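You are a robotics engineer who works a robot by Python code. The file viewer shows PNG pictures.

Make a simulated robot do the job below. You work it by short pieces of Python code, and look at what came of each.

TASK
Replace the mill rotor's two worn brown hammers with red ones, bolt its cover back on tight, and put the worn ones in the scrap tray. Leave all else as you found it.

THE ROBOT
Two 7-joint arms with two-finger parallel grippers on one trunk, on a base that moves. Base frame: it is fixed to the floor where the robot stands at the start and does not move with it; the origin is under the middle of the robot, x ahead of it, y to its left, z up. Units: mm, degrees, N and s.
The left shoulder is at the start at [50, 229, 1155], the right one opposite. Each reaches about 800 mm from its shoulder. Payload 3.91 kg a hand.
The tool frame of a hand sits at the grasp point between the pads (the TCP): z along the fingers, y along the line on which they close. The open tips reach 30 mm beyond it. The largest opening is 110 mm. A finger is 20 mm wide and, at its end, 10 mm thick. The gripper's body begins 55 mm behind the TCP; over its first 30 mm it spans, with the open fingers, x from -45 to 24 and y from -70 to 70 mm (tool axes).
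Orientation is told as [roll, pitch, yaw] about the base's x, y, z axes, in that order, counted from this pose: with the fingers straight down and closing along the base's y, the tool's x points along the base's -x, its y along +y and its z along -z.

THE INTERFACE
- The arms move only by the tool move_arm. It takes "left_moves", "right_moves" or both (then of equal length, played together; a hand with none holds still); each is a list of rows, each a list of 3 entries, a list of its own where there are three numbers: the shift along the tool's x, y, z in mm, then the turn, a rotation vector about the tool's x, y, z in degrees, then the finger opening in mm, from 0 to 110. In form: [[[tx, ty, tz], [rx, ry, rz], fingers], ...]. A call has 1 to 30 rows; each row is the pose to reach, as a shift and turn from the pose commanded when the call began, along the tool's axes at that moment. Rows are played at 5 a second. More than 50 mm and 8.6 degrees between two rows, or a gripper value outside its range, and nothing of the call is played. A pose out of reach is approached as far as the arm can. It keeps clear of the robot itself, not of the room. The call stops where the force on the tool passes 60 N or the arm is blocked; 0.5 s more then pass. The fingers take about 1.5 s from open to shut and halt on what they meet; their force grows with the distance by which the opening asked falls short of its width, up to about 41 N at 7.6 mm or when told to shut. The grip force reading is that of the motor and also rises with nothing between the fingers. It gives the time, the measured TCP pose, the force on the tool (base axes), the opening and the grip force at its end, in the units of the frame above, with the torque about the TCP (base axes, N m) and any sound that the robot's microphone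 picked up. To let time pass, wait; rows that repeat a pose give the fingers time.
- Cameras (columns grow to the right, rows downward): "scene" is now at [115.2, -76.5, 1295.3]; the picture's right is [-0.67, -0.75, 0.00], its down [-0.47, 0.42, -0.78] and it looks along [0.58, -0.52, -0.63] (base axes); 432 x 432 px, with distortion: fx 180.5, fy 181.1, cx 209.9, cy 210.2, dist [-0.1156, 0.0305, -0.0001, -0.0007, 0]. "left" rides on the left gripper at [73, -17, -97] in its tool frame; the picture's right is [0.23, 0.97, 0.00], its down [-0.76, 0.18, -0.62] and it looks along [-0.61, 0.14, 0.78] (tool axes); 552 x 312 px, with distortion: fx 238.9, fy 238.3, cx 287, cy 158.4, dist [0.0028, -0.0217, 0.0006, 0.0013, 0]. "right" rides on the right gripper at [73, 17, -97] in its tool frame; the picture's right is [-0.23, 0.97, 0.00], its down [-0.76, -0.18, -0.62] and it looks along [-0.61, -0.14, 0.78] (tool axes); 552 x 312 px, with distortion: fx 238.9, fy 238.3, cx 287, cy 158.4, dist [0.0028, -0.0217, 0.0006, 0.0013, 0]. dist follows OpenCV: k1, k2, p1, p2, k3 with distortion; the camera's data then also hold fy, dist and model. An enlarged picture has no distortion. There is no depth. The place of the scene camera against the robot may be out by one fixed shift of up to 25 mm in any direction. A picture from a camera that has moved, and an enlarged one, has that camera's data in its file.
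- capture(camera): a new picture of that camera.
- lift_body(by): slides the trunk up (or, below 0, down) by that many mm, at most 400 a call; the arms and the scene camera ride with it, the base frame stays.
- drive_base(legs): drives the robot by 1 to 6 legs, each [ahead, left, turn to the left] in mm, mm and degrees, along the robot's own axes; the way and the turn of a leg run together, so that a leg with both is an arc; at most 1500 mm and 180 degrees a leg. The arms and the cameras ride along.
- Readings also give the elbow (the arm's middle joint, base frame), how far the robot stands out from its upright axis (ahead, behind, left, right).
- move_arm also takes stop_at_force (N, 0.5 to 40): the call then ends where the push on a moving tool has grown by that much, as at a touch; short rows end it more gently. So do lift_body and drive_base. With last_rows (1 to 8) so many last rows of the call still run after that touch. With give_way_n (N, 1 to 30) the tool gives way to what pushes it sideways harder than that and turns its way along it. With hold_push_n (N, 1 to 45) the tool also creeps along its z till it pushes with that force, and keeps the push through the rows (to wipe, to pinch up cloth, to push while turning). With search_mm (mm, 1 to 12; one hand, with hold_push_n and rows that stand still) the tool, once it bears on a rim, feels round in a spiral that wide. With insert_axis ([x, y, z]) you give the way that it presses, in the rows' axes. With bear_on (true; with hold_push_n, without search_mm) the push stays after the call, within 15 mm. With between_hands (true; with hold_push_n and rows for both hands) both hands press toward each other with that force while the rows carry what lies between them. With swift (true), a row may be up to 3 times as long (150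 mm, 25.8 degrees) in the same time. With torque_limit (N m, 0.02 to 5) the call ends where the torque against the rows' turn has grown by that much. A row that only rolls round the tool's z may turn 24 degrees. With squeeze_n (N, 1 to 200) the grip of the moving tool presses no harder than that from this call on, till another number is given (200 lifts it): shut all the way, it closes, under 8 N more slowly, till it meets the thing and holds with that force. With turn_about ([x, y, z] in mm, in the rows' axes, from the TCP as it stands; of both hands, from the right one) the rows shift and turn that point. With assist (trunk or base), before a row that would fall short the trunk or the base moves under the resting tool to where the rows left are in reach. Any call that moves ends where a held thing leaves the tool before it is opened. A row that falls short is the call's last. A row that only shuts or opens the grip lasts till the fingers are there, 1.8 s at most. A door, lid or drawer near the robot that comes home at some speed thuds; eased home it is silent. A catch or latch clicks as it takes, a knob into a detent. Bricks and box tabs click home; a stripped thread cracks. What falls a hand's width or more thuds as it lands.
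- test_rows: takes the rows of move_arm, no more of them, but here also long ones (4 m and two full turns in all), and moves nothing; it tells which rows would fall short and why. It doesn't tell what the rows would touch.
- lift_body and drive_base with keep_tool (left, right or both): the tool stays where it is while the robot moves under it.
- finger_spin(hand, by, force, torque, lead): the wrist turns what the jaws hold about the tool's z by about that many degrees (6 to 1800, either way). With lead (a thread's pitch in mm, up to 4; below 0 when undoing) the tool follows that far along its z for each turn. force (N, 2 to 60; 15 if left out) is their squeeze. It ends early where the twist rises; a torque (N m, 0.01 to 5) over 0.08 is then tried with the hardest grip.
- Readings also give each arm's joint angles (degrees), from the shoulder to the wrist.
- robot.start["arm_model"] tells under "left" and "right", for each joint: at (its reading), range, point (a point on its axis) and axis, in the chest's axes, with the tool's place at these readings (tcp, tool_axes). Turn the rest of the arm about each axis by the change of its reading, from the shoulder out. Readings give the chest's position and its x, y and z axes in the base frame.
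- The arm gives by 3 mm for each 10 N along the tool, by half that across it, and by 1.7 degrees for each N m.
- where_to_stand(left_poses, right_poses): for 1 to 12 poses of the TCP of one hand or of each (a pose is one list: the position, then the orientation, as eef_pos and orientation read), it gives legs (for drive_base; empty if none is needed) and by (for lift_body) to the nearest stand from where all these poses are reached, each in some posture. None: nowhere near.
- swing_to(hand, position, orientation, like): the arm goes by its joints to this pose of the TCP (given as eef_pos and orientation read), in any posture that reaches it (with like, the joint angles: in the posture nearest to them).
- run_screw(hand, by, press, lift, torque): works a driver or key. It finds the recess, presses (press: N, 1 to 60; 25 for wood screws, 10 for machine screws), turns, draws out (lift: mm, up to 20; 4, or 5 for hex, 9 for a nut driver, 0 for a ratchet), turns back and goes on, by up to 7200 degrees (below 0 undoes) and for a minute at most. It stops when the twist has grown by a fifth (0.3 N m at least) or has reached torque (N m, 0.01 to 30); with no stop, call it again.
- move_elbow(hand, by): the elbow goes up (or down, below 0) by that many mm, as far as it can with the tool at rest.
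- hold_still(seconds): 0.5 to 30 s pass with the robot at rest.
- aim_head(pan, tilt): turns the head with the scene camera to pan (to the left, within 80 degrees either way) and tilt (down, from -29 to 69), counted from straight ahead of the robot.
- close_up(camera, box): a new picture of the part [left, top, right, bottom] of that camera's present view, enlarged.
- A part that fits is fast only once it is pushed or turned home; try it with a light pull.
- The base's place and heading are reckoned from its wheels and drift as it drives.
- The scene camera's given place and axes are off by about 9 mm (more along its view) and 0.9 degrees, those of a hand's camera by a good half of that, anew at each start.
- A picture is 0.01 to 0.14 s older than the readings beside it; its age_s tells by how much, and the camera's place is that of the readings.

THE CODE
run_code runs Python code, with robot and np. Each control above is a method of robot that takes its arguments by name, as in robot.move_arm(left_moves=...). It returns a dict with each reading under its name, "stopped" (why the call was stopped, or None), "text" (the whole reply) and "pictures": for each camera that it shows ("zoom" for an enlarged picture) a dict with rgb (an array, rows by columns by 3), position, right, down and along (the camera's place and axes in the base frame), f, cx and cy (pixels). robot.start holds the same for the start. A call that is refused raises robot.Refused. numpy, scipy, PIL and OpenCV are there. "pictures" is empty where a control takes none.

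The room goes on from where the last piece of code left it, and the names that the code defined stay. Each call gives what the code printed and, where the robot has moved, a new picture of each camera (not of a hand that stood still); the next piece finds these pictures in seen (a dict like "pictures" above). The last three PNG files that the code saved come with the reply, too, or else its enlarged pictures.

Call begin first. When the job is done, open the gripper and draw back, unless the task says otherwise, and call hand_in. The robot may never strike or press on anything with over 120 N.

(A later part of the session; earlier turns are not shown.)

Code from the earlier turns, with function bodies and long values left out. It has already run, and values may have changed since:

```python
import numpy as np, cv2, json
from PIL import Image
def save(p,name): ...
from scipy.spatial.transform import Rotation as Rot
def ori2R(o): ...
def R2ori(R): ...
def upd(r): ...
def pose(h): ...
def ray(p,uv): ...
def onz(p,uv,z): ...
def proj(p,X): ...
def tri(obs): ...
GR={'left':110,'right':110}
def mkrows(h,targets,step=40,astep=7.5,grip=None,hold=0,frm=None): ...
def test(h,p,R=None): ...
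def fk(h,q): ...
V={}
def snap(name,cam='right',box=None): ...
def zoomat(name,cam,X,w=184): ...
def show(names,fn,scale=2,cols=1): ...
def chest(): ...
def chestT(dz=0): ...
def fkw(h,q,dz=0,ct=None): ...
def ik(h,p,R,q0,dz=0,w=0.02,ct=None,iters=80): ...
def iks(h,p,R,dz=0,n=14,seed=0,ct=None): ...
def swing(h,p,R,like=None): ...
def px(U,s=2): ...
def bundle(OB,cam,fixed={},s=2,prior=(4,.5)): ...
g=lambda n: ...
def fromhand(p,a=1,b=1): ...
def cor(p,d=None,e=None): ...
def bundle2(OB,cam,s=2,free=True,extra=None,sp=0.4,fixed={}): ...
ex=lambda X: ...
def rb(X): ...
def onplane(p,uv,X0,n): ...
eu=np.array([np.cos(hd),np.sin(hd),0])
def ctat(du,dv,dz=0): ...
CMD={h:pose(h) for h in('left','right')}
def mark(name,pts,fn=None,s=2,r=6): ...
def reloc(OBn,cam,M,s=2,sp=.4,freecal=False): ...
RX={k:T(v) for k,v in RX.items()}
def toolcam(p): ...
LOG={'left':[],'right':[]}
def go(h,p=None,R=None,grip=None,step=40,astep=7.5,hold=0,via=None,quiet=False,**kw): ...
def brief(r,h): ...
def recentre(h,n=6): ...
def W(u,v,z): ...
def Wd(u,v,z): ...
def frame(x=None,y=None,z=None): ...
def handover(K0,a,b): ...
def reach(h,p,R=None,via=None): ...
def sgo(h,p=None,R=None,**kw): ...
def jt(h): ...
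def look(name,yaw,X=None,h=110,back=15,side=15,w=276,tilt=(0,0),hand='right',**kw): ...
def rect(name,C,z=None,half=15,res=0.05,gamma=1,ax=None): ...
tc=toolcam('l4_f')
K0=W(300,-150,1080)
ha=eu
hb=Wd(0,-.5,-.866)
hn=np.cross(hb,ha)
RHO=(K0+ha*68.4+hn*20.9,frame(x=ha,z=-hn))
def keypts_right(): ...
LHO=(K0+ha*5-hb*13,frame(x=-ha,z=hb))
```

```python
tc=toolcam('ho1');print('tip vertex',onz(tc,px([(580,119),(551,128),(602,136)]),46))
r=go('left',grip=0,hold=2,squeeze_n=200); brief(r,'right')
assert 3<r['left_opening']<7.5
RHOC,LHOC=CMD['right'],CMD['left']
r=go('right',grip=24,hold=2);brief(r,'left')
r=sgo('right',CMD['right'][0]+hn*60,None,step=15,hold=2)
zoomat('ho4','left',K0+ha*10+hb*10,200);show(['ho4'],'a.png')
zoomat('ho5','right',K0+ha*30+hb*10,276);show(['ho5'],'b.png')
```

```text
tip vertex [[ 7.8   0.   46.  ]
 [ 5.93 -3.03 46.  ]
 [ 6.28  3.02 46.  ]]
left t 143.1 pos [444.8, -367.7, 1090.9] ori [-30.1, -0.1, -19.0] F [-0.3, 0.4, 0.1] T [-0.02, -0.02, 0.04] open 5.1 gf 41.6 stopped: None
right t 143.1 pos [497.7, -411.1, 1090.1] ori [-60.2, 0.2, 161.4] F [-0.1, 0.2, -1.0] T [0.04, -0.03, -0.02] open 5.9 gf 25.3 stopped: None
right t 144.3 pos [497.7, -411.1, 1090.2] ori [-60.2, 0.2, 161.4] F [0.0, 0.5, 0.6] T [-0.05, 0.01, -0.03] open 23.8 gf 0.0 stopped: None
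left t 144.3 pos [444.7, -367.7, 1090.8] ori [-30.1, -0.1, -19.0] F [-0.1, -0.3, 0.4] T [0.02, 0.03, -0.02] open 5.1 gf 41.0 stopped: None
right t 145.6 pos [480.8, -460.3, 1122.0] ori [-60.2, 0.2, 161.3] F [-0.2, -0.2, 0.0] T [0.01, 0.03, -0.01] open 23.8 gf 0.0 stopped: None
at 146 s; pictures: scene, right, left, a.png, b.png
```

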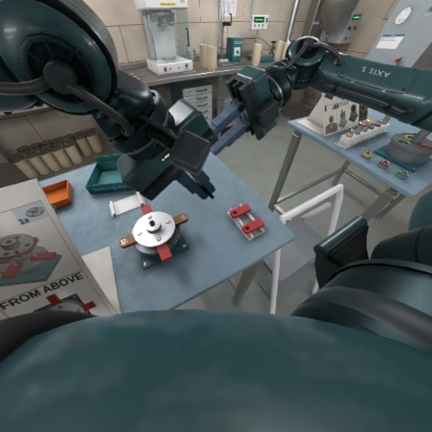

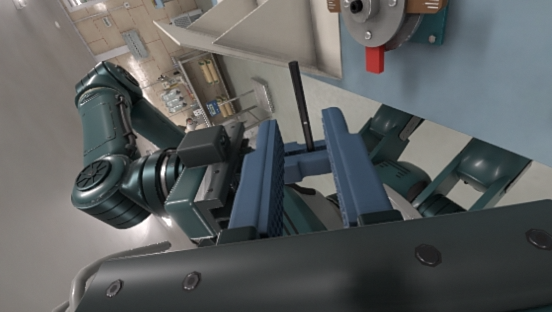

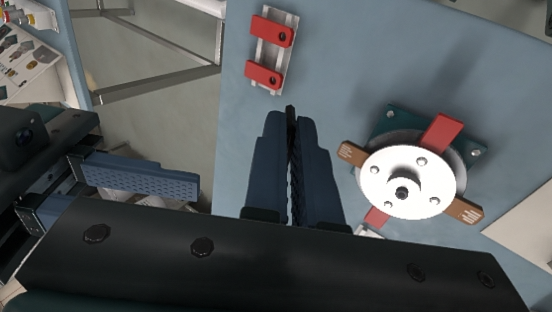

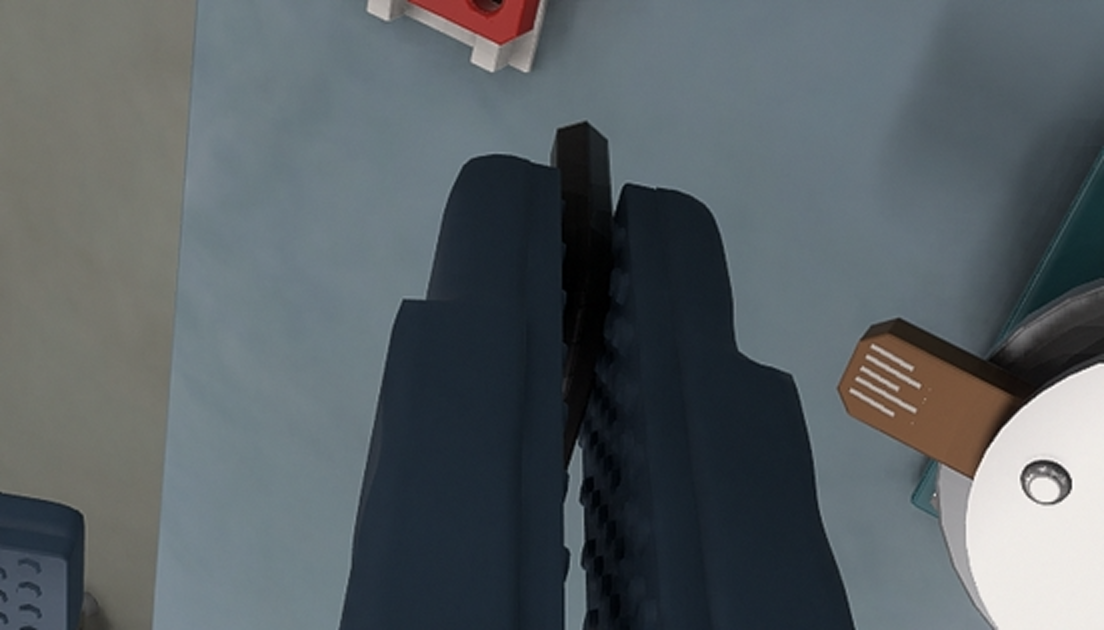

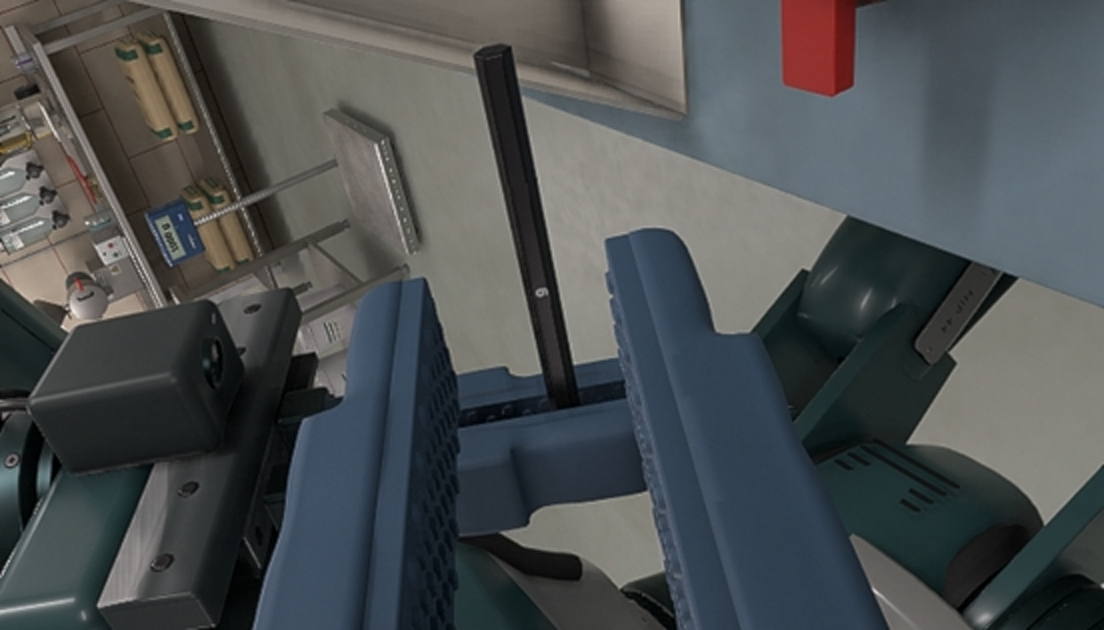

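```python
B=RX['B'].copy()
Robs=RHO[1]; Pobs=B-Robs[:,2]*240+Robs[:,0]*25; print(rb(Pobs))
r=sgo('right',Pobs,Robs,via=[(CMD['right'][0]+hn*60,None)],grip=110,hold=1);jt('right')
TIP=np.array([4.3,0.3,46.])
def tippose(X,yaw,tip=None):
    R=ori2R([0,0,yaw]); return np.array(X)-R@(TIP if tip is None else tip),R
recentre('left')
p,R=tippose(B+[0,0,50],-14)
r=sgo('left',p,R,step=25,hold=1);jt('left')
p,R=tippose(B+[0,0,10],-14)
r=sgo('left',p,R,step=8,hold=2);jt('left')
r=upd(robot.aim_head(pan=-10,tilt=50))
zoomat('t1','left',B,120);zoomat('t2','right',B+[0,0,15],130);zoomat('t3','scene',B+[0,0,10],72)
mark('t1',[B,B+[0,0,10]],'a.png');mark('t2',[B,B+[0,0,10]],'b.png');show(['t3'],'c.png')
```

```text
[ 416.74 -265.68 1061.09]
right t 147.2 pos [512.3, -519.1, 1059.3] ori [-60.0, -0.1, 161.3] F [0.2, -1.3, 1.0] T [0.01, -0.02, -0.01] open 109.9 gf 0.1 stopped: None
right joints [94.9, 77.8, -97.3, 100.9, -30.6, 69.1, 9.4] elbow [ 133. -526. 1167.] chest z 1163.8
offset left [-1.63 -0.5  -0.51 -0.09 -0.07 -0.2 ] from 3 sd [0.11 0.16 0.11 0.04 0.02 0.  ]
left t 148.8 pos [560.1, -315.0, 1036.7] ori [0.2, 0.2, -13.7] F [0.0, -0.3, -0.5] T [0.01, -0.01, -0.02] open 5.1 gf 40.9 stopped: None
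left joints [108.8, 5.3, -99.5, 91.7, -71.1, 82.3, -91.1] elbow [ 344.  237. 1260.] chest z 1163.8
left t 150.2 pos [559.6, -315.9, 996.3] ori [0.1, 0.2, -13.7] F [0.7, -0.6, 0.0] T [0.01, -0.01, 0.0] open 5.1 gf 40.8 stopped: None
left joints [105.9, 4.7, -103.3, 92.8, -74.2, 77.8, -90.1] elbow [ 350.  234. 1246.] chest z 1165.5
at 151 s; pictures: scene, right, left, a.png, b.png, c.png
```

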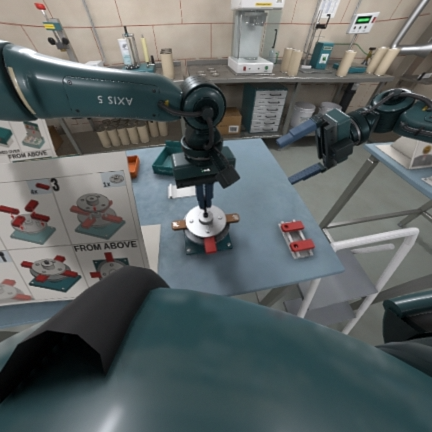

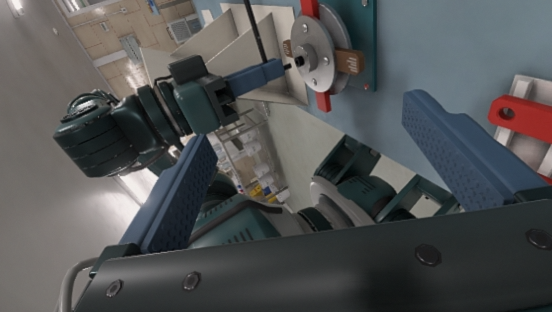

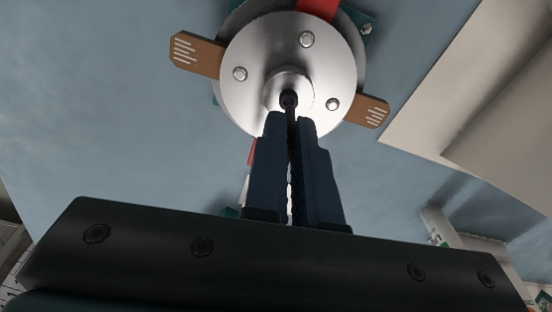

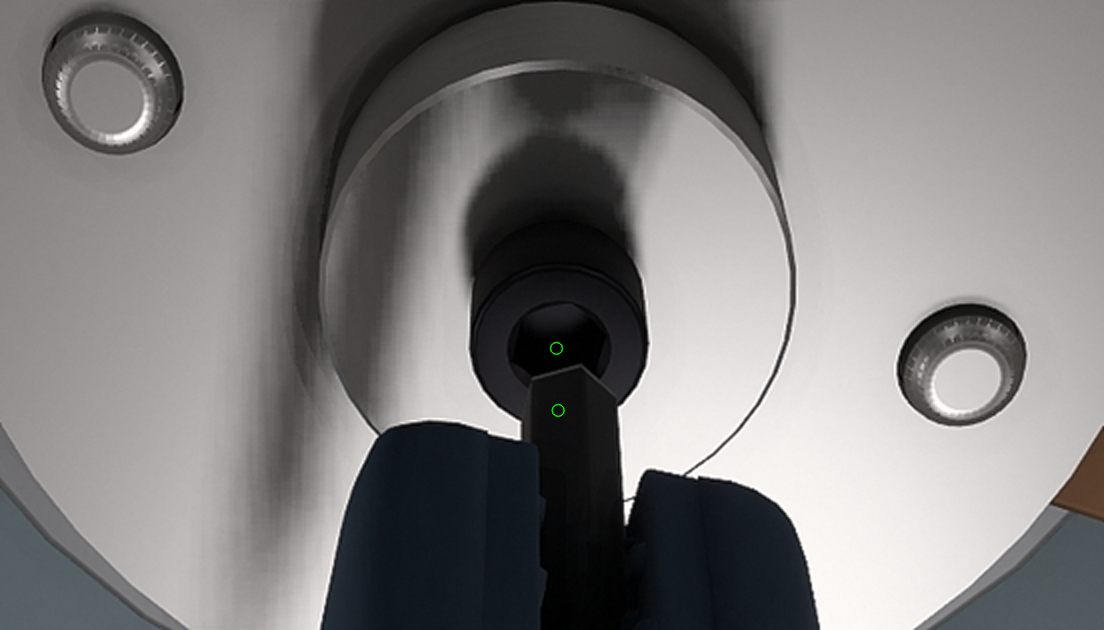

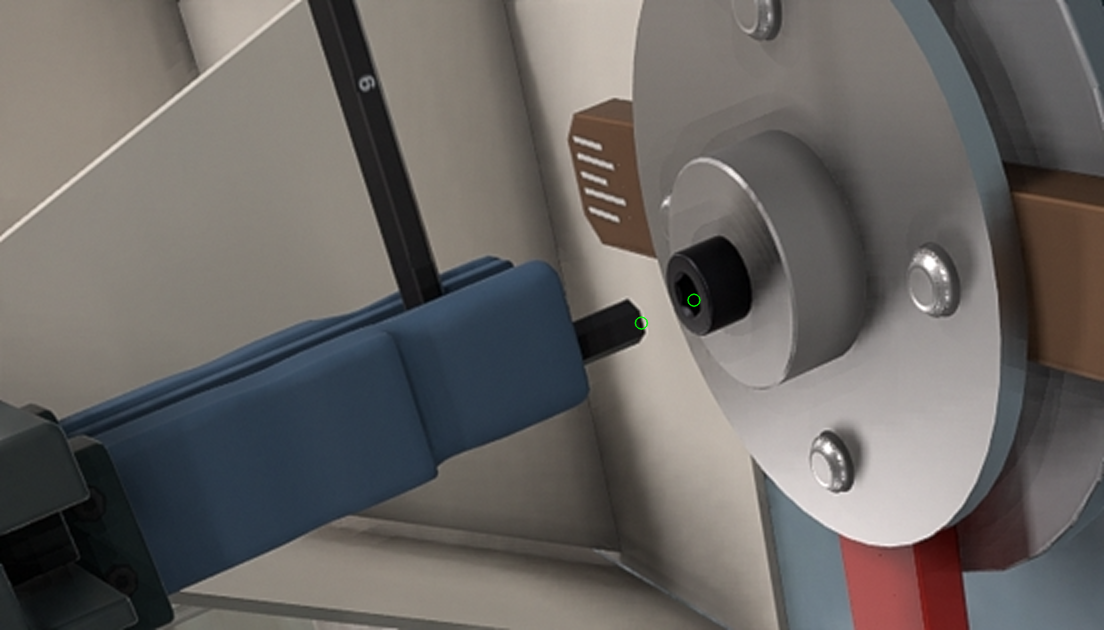

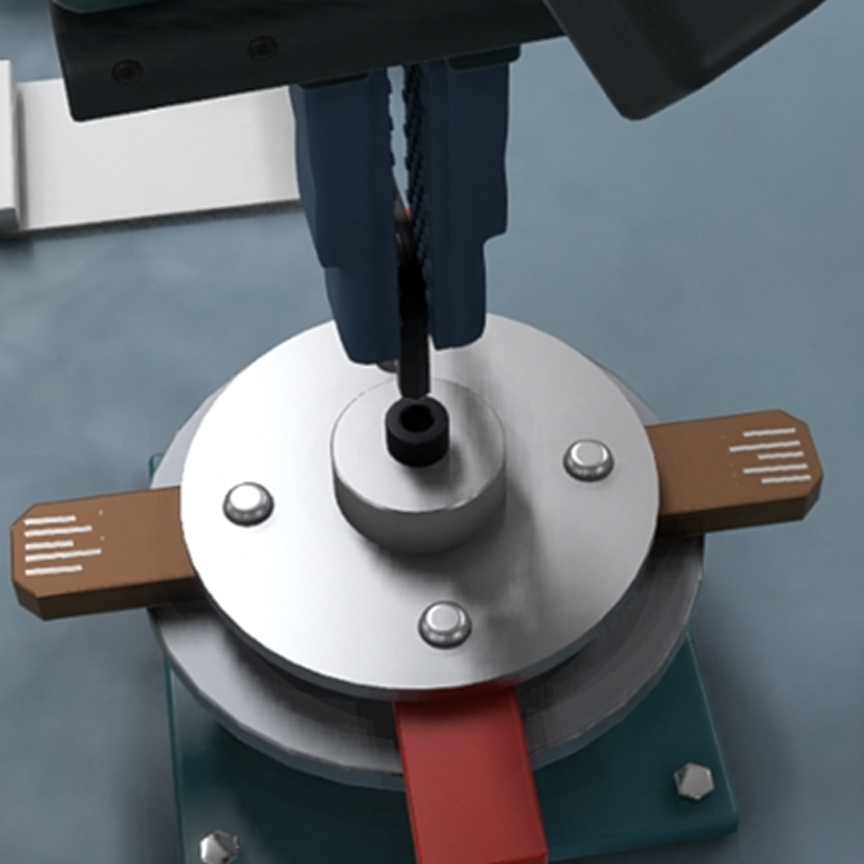

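```python
Sx,e=tri([(cor('t1'),px((559,344))),(cor('t2'),px((689,294)))]);print('socket',Sx,e)
tc=toolcam('t1');vt=onz(tc,px([(581,366),(532,379),(617,398)]),46);print(vt)
tipc=np.array([vt[0,0]-3.46,vt[0,1],46]);print('tip in tool',tipc)
tpx=proj(tc,tipc);Tx,e=tri([(cor('t1'),tpx),(cor('t2'),px((636,321)))]);print('tip',Tx,e,'diff',Sx-Tx)
hp,hR=V['t1']['hand'];so=onz(cor('t1'),px((559,344)),B[2]);c1=cor('t1')
soT=onz(tc,px((559,344)),46+(Tx-Sx)[2]);print('socket in tool',soT)
dlt=hR@np.r_[(soT-tipc)[:2],0];print(dlt)
p0=CMD['left'][0]+dlt
r=sgo('left',p0-[0,0,6],None,step=3,hold=2)
zoomat('t1','left',B,100);zoomat('t2','right',B+[0,0,10],100)
r=sgo('left',p0-[0,0,17],None,step=1,stop_at_force=5)
zoomat('t3','left',B,100);zoomat('t4','right',B+[0,0,10],100)
show(['t1','t2','t3','t4'],'a.png',scale=1.2,cols=2)
```

```text
socket [ 555.9  -314.17  940.95] [0.66, 0.66]
[[ 8.31  0.64 46.  ]
 [ 6.59 -2.45 46.  ]
 [ 6.52  3.68 46.  ]]
tip in tool [ 4.85  0.64 46.  ]
tip [ 555.7  -313.65  951.21] [0.28, 0.28] diff [  0.2   -0.52 -10.26]
socket in tool [ 4.87 -0.01 56.26]
[-0.17 -0.63 -0.  ]
left t 152.5 pos [559.0, -314.4, 992.5] ori [0.1, 0.2, -13.7] F [-0.7, 0.0, 0.2] T [-0.01, 0.02, -0.03] open 5.1 gf 41.2 stopped: None
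left t 154.6 pos [560.7, -315.2, 987.2] ori [0.1, 0.2, -13.7] F [-0.4, 0.3, 0.8] T [0.02, 0.0, 0.01] open 5.1 gf 40.6 stopped: touch
at 155 s; pictures: scene, left, a.png
```

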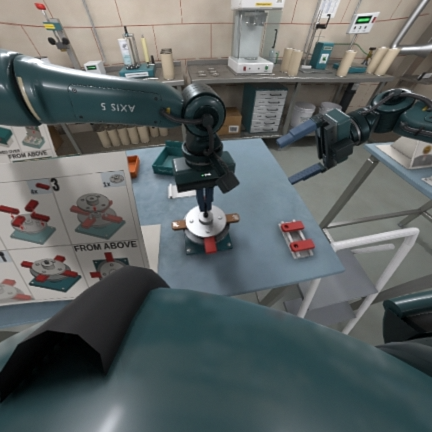

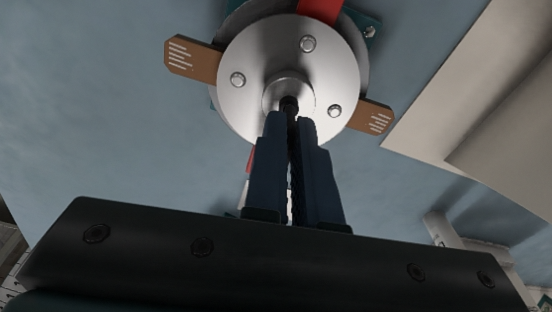

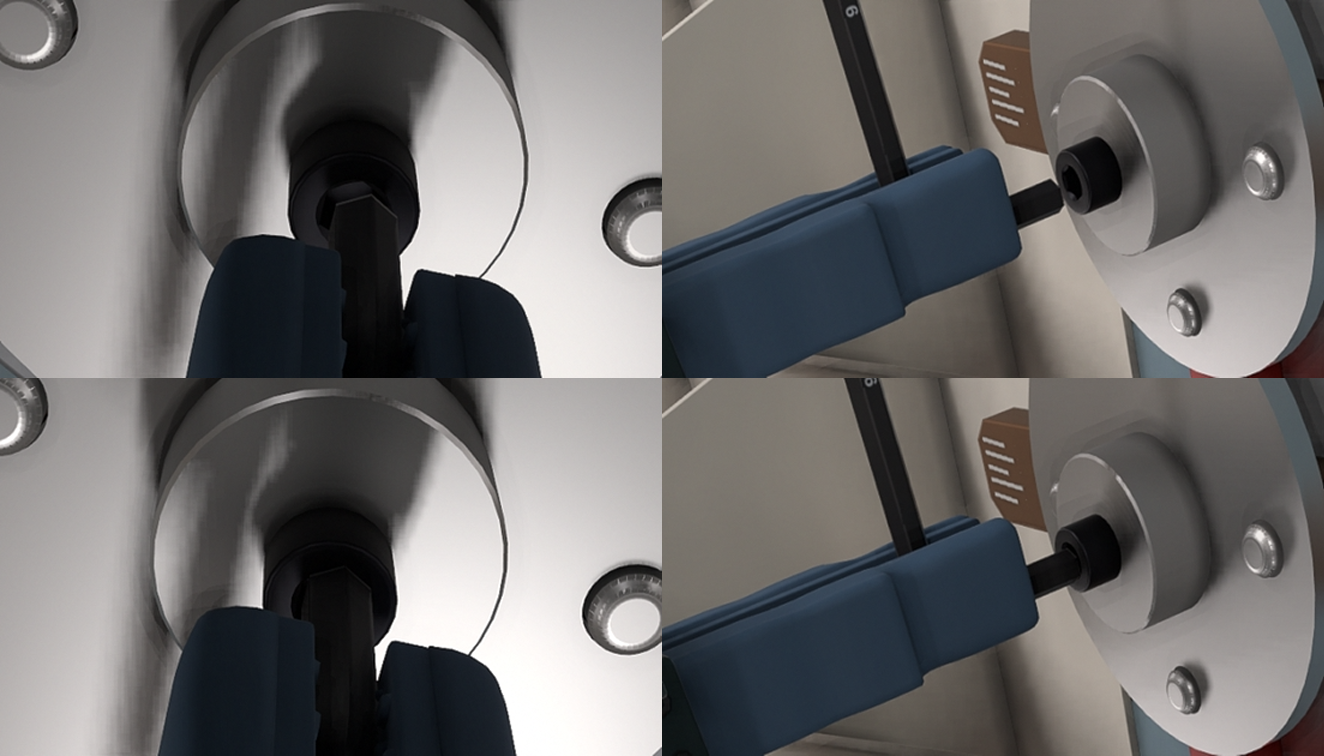

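```python
r=sgo('left',CMD['left'][0]+CMD['left'][1]@[0,-0.5,-0.3],None,hold=1)
r=go('left',hold=6,hold_push_n=8,search_mm=2)
zoomat('t3','left',B,100);zoomat('t4','right',B+[0,0,10],100)
show(['t3','t4'],'a.png',scale=1.2,cols=2)
```

```text
left t 155.2 pos [560.9, -316.4, 987.8] ori [0.1, 0.2, -13.7] F [-1.2, -0.9, 0.2] T [0.03, 0.02, 0.02] open 5.1 gf 40.8 stopped: None
left t 172.1 pos [561.4, -316.0, 982.8] ori [0.4, 0.3, -14.0] F [-1.0, 2.0, 8.8] T [0.1, 0.06, 0.06] open 5.1 gf 41.5 stopped: None
   > the left tool went since the first touch: [1.4, -0.1, -4.8]
at 172 s; pictures: scene, left, a.png
```

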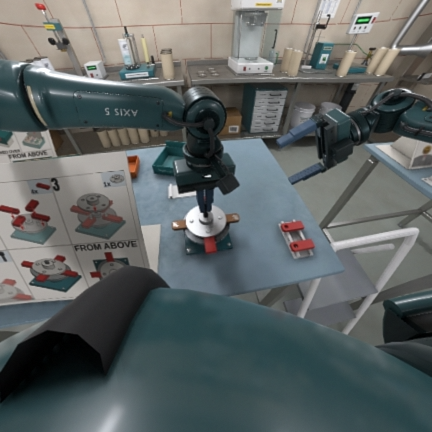

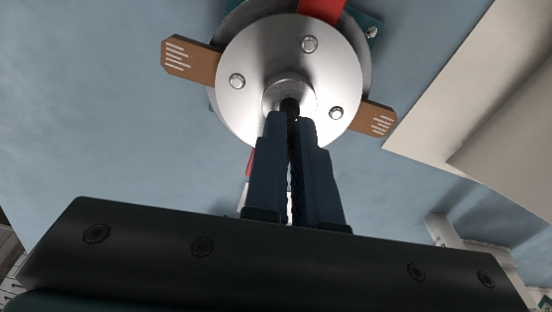

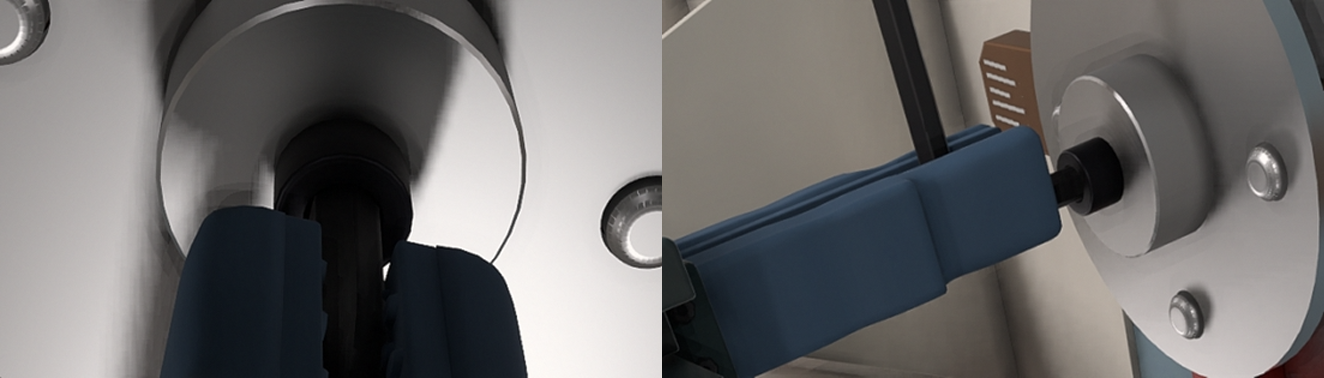

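```python
TIP=np.array([4.85,0.5,46.])
def turn(deg,step=3,hold=2,dz=0,h='left',**kw):
    # deg>0: anticlockwise seen from above, about the key's tip
    n=max(1,int(np.ceil(abs(deg)/step)))
    rows=[[[0,0,dz*i/n],[0,0,-deg*i/n],GR[h]] for i in range(1,n+1)];rows+=[rows[-1]]*hold
    p0,Rs=CMD[h]
    r=upd(robot.move_arm(**{h+'_moves':rows},turn_about=TIP.tolist(),**kw))
    Rn=Rs@Rot.from_euler('z',-deg,degrees=True).as_matrix()
    CMD[h]=pose(h) if (r['stopped'] or 'hold_push_n' in kw or 'give_way_n' in kw) else (p0+Rs@(TIP+[0,0,dz])-Rn@TIP,Rn)
    hp,hR=pose(h);F=np.array(r[h+'_force']);Tq=np.array(r[h+'_wrist_torque'])-np.cross(hR@TIP/1000,F)
    r['Tz']=Tq[2]
    print('yaw',r[h+'_orientation'],'z',r[h+'_eef_pos'][2],'F',F,'T about tip',Tq,'open',r[h+'_opening'],'gf',r[h+'_grip_force'],r['stopped'] or '',[l for l in r['text'].split('\n') if 'sound' in l or 'hear' in l or 'micro' in l])
    return r
for i in range(6):
    r=turn(3)
    if abs(r['Tz'])>1.2 or r['left_opening']>7.5: break
zoomat('t3','left',B,200);zoomat('t4','right',B+[0,0,10],150)
show(['t3','t4'],'a.png',scale=1.2,cols=2)
```

```text
yaw [0.8, 0.4, -10.9] z 982.8 F [-2.   0.4  7.7] T about tip [-0.01 -0.02 -0.04] open 5.1 gf 41.1  []
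yaw [0.6, 0.5, -8.0] z 982.8 F [-1.8  1.8  9.2] T about tip [-0.09 -0.06 -0.05] open 5.1 gf 41.1  []
yaw [0.7, 0.5, -5.2] z 983.7 F [-4.2  1.1  8.9] T about tip [ 0.01 -0.16 -0.07] open 5.1 gf 41.1  []
yaw [0.8, 0.4, -2.0] z 983.7 F [-3.6  3.   8.1] T about tip [-0.13 -0.08 -0.06] open 5.1 gf 40.5  []
yaw [0.8, 0.6, 0.6] z 983.7 F [-4.3  3.1  8.8] T about tip [-0.14 -0.15 -0.07] open 5.1 gf 41.3  []
yaw [0.5, 0.2, 4.0] z 983.2 F [-2.1  1.5  9.8] T about tip [ 0.01 -0.09 -0.04] open 5.1 gf 40.9  []
at 176 s; pictures: scene, left, a.png
```

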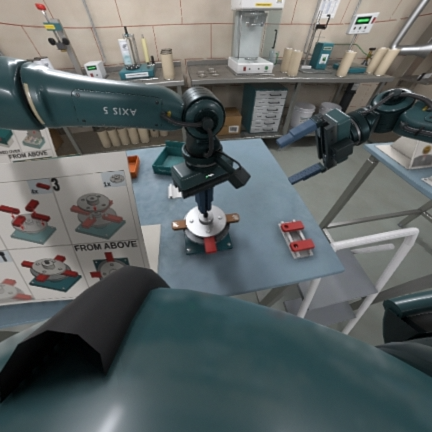

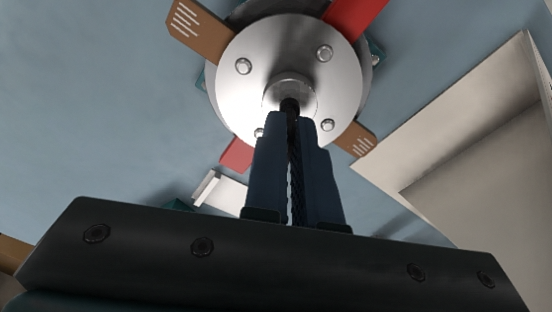

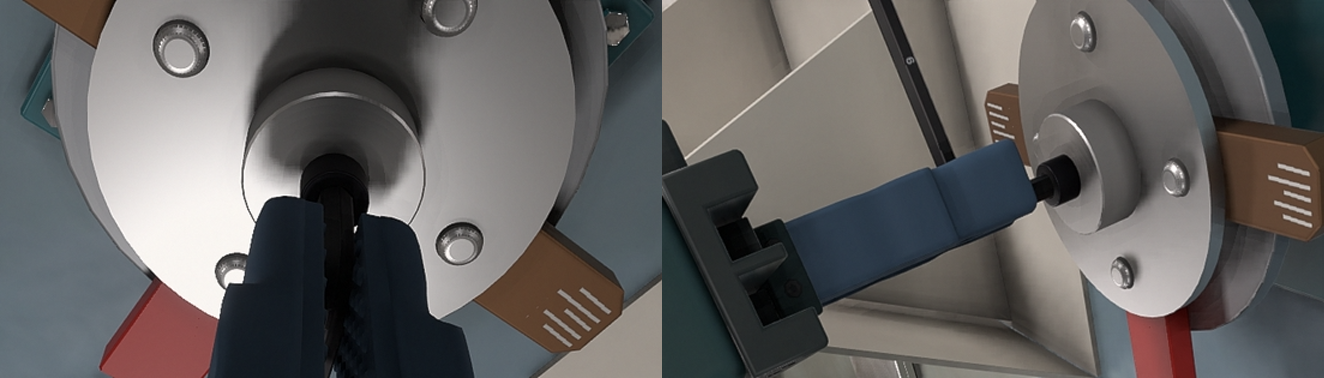

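```python
for i in range(10):
    r=turn(5)
    if abs(r['Tz'])>0.9 or r['left_opening']>7.5: break
zoomat('t3','left',B,200);zoomat('t4','right',B+[0,0,10],150)
show(['t3','t4'],'a.png',scale=1.2,cols=2)
```

```text
yaw [0.8, 0.4, 8.9] z 983.2 F [-4.2  3.2  8.2] T about tip [-0.09 -0.13 -0.01] open 5.1 gf 41.0  []
yaw [0.9, 0.5, 14.3] z 983.0 F [-4.4  2.7  9.1] T about tip [-0.01 -0.14 -0.01] open 5.1 gf 41.0  []
yaw [0.9, 0.3, 19.1] z 983.0 F [-3.6  1.6  7.8] T about tip [-0.03 -0.04  0.02] open 5.1 gf 41.3  []
yaw [1.0, 0.1, 24.1] z 983.9 F [-3.8  1.6 10.1] T about tip [-0.03 -0.02 -0.02] open 5.1 gf 41.1  []
yaw [0.9, 0.3, 29.2] z 983.9 F [-3.9  2.5  9.1] T about tip [-0.06 -0.03  0.04] open 5.1 gf 40.8  []
yaw [0.7, 0.0, 34.2] z 982.5 F [-2.9  1.6  8.4] T about tip [-0.07 -0.03 -0.03] open 5.1 gf 40.7  []
yaw [1.0, 0.0, 39.1] z 982.5 F [-3.   1.9  9.2] T about tip [-0.02 -0.04  0.  ] open 5.1 gf 40.7  []
yaw [1.1, 0.0, 44.1] z 982.6 F [-3.7  1.7  8.5] T about tip [-0.03 -0.04 -0.02] open 5.1 gf 40.8  []
yaw [1.0, -0.2, 49.1] z 983.7 F [-4.4  1.9  9.3] T about tip [-0.03 -0.06 -0.04] open 5.1 gf 41.1  []
yaw [0.5, -0.2, 54.1] z 983.7 F [-1.2  2.5  8.5] T about tip [-0.04  0.06 -0.03] open 5.1 gf 41.3  []
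at 186 s; pictures: scene, left, a.png
```

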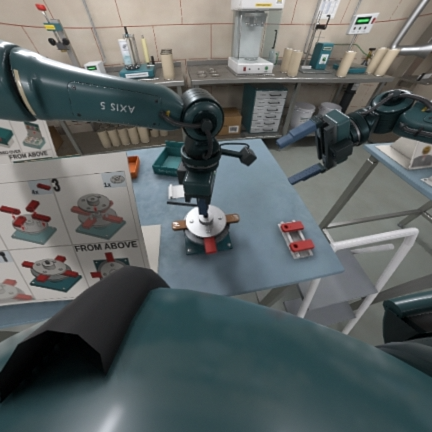

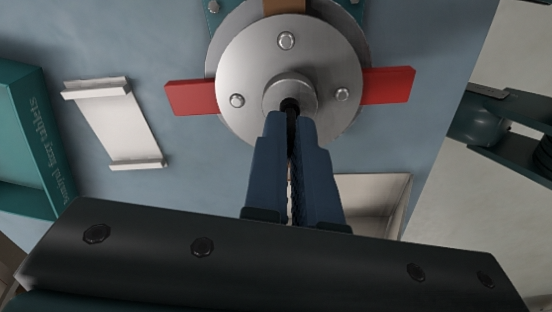

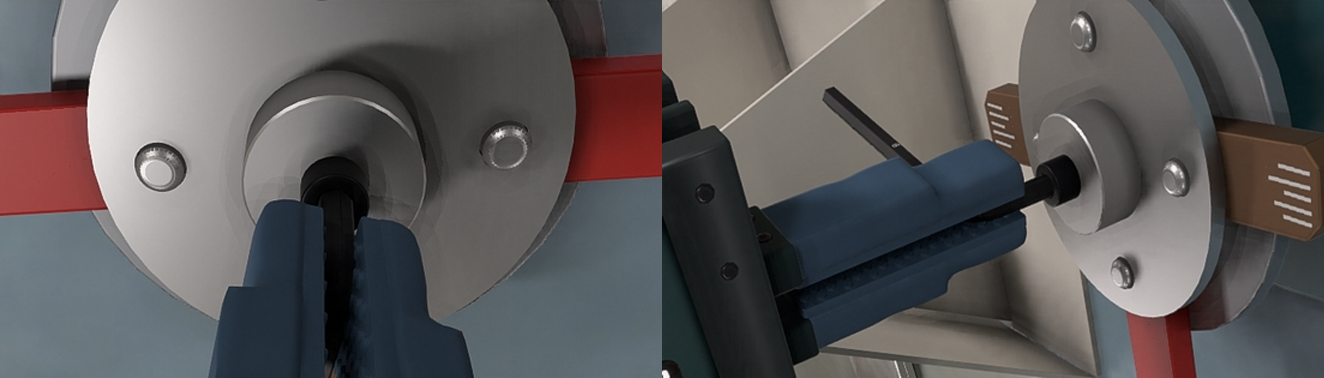

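```python
r=turn(41,step=6,dz=-0.2); r=turn(41,step=6,dz=-0.2)
r=sgo('left',CMD['left'][0]+[0,0,12],None,step=2,hold=1)
p,R=tippose(B+[0,0,45],136)
r=sgo('left',p+R[:,0]*-22,R,step=15,hold=2)
zoomat('s2','left',B,92)
def sock(name,C,fn=None,k=7):
    im=rect(name,C,half=10,res=0.04,gamma=.45);im2=np.clip((rect(name,C,half=10,res=0.04).astype(float))*k,0,255).astype(np.uint8)
    Image.fromarray(np.hstack([im,im2])).save(fn)
sock('s2',B+[0,0,.5],'a.png')
zoomat('t4','right',B+[0,0,0],92);show(['t4'],'b.png')
```

```text
yaw [0.5, -0.7, 95.1] z 983.2 F [-2.7  1.1  9.3] T about tip [-0.02 -0.05 -0.01] open 5.1 gf 40.8  []
yaw [-0.1, -0.6, 136.3] z 983.6 F [-2.5  1.   8.5] T about tip [-0.01 -0.01 -0.02] open 5.1 gf 40.7  []
left t 190.9 pos [555.3, -311.8, 992.0] ori [-0.4, -0.7, 136.3] F [-0.4, -0.7, 0.7] T [0.02, -0.01, -0.01] open 5.1 gf 41.0 stopped: None
left t 192.0 pos [538.2, -296.5, 1029.0] ori [-0.2, -0.5, 136.4] F [-0.3, -0.2, -0.6] T [-0.03, -0.01, -0.01] open 5.1 gf 41.1 stopped: None
at 192 s; pictures: scene, left, a.png, b.png
```

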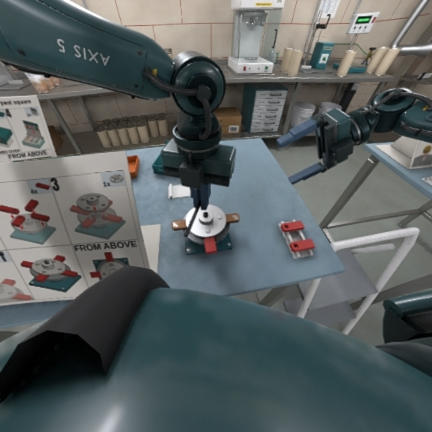

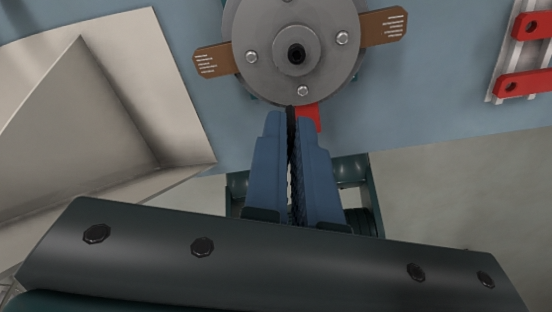

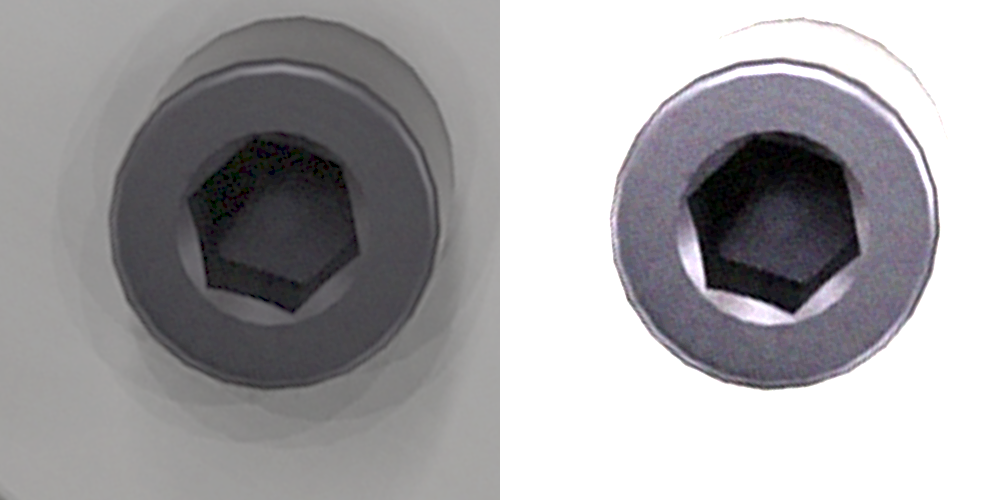

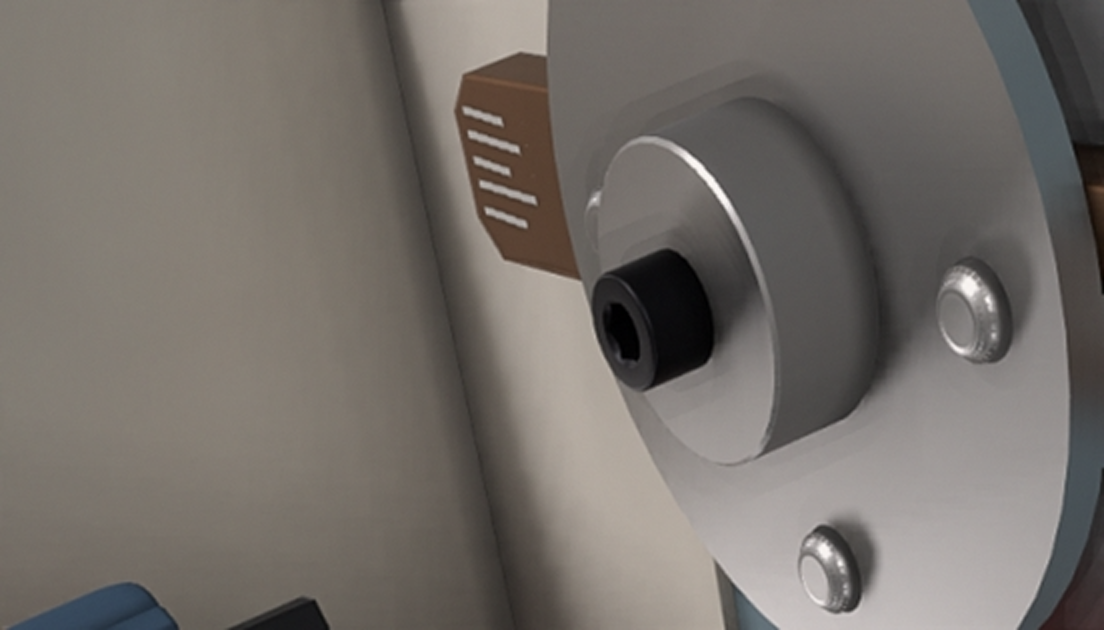

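```python
recentre('left',2)
r=sgo('left',W(340,-70,1150),ori2R([0,0,60]))
r=sgo('left',W(300,-20,1200),ori2R([0,0,-19]))
LPARK=W(270,130,1210)
r=sgo('left',LPARK,ori2R([0,0,-19]),hold=1);jt('left')
r=sgo('right',W(400,-200,1060),ori2R([0,0,-199]),grip=30);jt('right')
r=sgo('right',B+[0,0,75],ori2R([0,0,-109]),hold=1);jt('right')
r=sgo('right',B+[0,0,45],None,hold=2);recentre('right',3)
zoomat('b1','right',B,140);mark('b1',[B+[0,0,.5]],'a.png');
```

```text
offset left [ 1.68 -1.08 -3.18  0.4   0.13  0.35] from 2 sd [0.06 0.1  0.09 0.09 0.1  0.05]
left t 194.8 pos [501.7, -308.3, 1150.1] ori [-0.1, -0.1, 59.8] F [-0.1, -0.3, -0.3] T [0.03, 0.01, 0.0] open 5.1 gf 41.0 stopped: None
left t 197.5 pos [480.6, -249.2, 1201.3] ori [-0.2, -0.3, -19.2] F [0.2, 0.4, -0.1] T [-0.01, 0.0, -0.03] open 5.1 gf 41.3 stopped: None
left t 198.8 pos [501.0, -97.5, 1212.1] ori [0.1, 0.0, -18.9] F [-0.5, 0.0, -0.1] T [0.0, -0.01, 0.02] open 5.1 gf 40.8 stopped: None
left joints [123.2, 40.6, -74.4, 120.9, -47.7, 106.0, -89.9] elbow [ 256.  418. 1305.] chest z 1164.0
right t 200.9 pos [518.3, -452.1, 1059.9] ori [0.0, 0.0, 160.8] F [0.5, 0.3, 0.4] T [-0.02, 0.03, -0.01] open 50.9 gf 0.2 stopped: None
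right joints [114.0, 50.4, -102.8, 114.9, -73.9, 89.1, 62.9] elbow [ 243. -455. 1249.] chest z 1167.1
right t 204.3 pos [555.4, -313.8, 1016.4] ori [0.0, -0.2, -108.7] F [-0.3, -0.5, 0.8] T [0.02, -0.01, 0.0] open 30.0 gf 0.0 stopped: None
right joints [103.3, 26.3, -97.3, 109.5, -79.2, 85.0, -8.3] elbow [ 331. -351. 1229.] chest z 1166.1
right t 204.9 pos [554.1, -312.3, 985.6] ori [-0.2, -0.1, -108.9] F [0.4, 0.2, 0.2] T [0.01, 0.0, -0.01] open 30.0 gf 0.1 stopped: None
offset right [-0.39  0.7  -0.09 -0.07  0.1   0.07] from 3 sd [0.67 1.26 0.33 0.08 0.09 0.21]
at 205 s; pictures: scene, right, left, a.png
```

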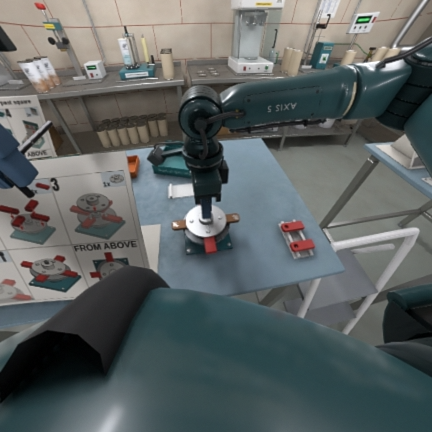

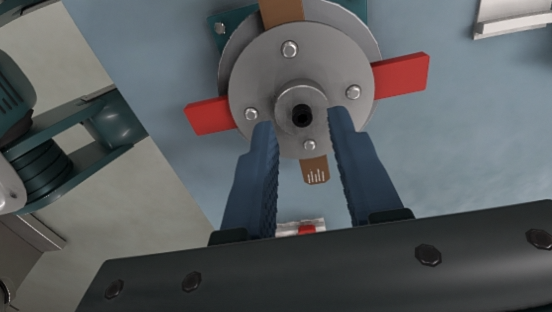

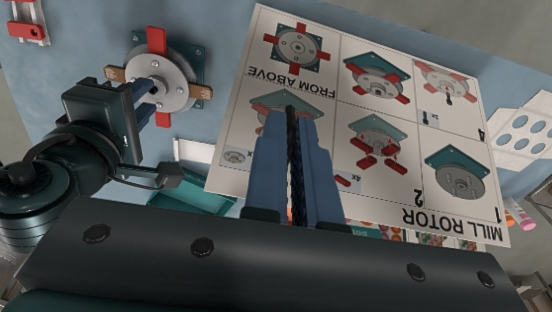

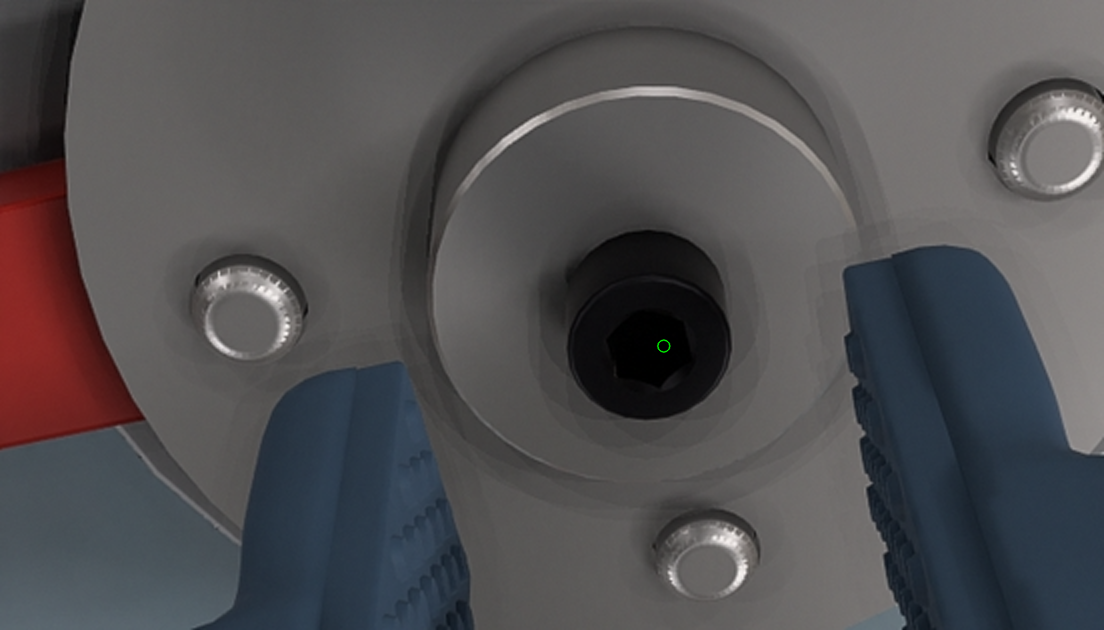

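```python
tc=toolcam('b1');zt=CMD['right'][0][2]-941.5
bt=onz(tc,px((650,349)),zt);print('bolt in tool',bt)
pins=onz(tc,px([(246,322),(1063,154),(707,568)]),CMD['right'][0][2]-922.1);print(pins,(pins[0]+pins[1])/2,np.linalg.norm(pins[0]-pins[1]))
p=CMD['right'][0]+CMD['right'][1]@np.r_[bt[:2],0];print(p)
r=sgo('right',np.r_[p[:2],972],ori2R([0,0,-109]),grip=22,step=8,hold=1)
r=sgo('right',np.r_[p[:2],958],None,step=1,stop_at_force=3)
ZH=CMD['right'][0][2]-30;print('hub top',ZH)
r=sgo('right',CMD['right'][0]+[0,0,1.3],None,hold=1)
r=go('right',grip=0,hold=2,squeeze_n=15)
BGRIP=CMD['right']
zoomat('b2','right',B,140);show(['b2'],'a.png')
```

```text
bolt in tool [-1.72  0.73 44.5 ]
[[ -0.98 -36.05  63.9 ]
 [ -2.06  38.07  63.9 ]
 [-38.17   0.29  63.9 ]] [-1.52  1.01 63.9 ] 74.12864279498288
[ 555.18 -315.69  986.  ]
right t 205.7 pos [555.1, -316.0, 971.8] ori [-0.2, -0.1, -109.0] F [0.7, -1.0, 0.2] T [0.0, 0.01, 0.01] open 21.5 gf 0.1 stopped: None
right t 208.2 pos [555.2, -315.5, 965.1] ori [-0.1, -0.1, -108.9] F [-0.2, -0.1, 0.6] T [-0.02, 0.02, 0.01] open 21.5 gf 0.0 stopped: touch
hub top 935.1
right t 208.6 pos [555.6, -315.8, 965.1] ori [-0.1, -0.1, -108.9] F [0.3, 0.4, -0.6] T [0.01, 0.0, -0.02] open 21.5 gf 0.0 stopped: None
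right t 210.2 pos [555.4, -315.8, 965.2] ori [-0.1, -0.1, -108.9] F [-0.2, -0.2, 0.6] T [0.01, 0.02, 0.02] open 12.1 gf 13.3 stopped: None
at 210 s; pictures: scene, right, a.png
```

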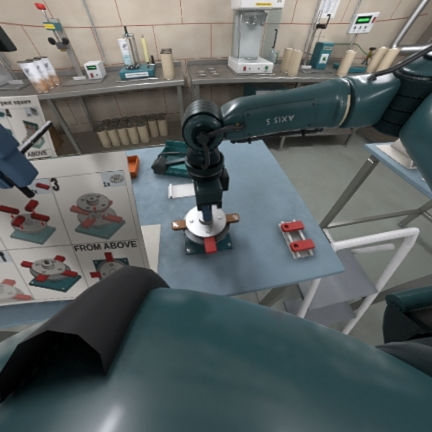

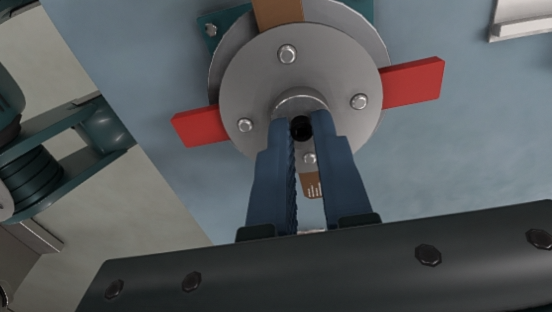

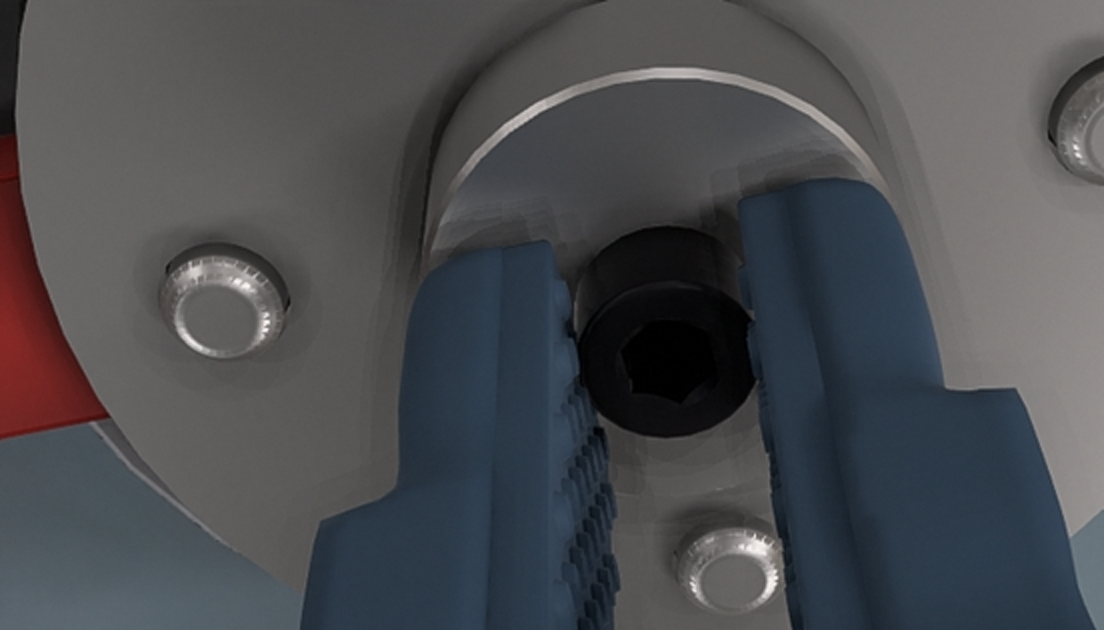

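```python
r=upd(robot.finger_spin(hand='right',by=-720,force=15,lead=-1.25));brief(r,'right');CMD['right']=pose('right');LOG['right']=[];GR['right']=r['right_opening'];jt('right')
zoomat('b2','right',B,140);show(['b2'],'a.png')
zoomat('b3','scene',B,72);show(['b3'],'b.png')
```

```text
right t 264.4 pos [555.1, -315.1, 968.7] ori [0.6, 0.0, -108.6] F [-0.3, -0.3, -0.4] T [0.0, -0.01, -0.03] open 20.0 gf 0.1 stopped: None
   > fingers rolled: -720.0
   > strokes: 6
right joints [83.1, 26.8, -83.5, 110.4, -95.2, 95.2, -7.4] elbow [ 332. -352. 1131.] chest z 1164.8
at 264 s; pictures: scene, right, a.png, b.png
```

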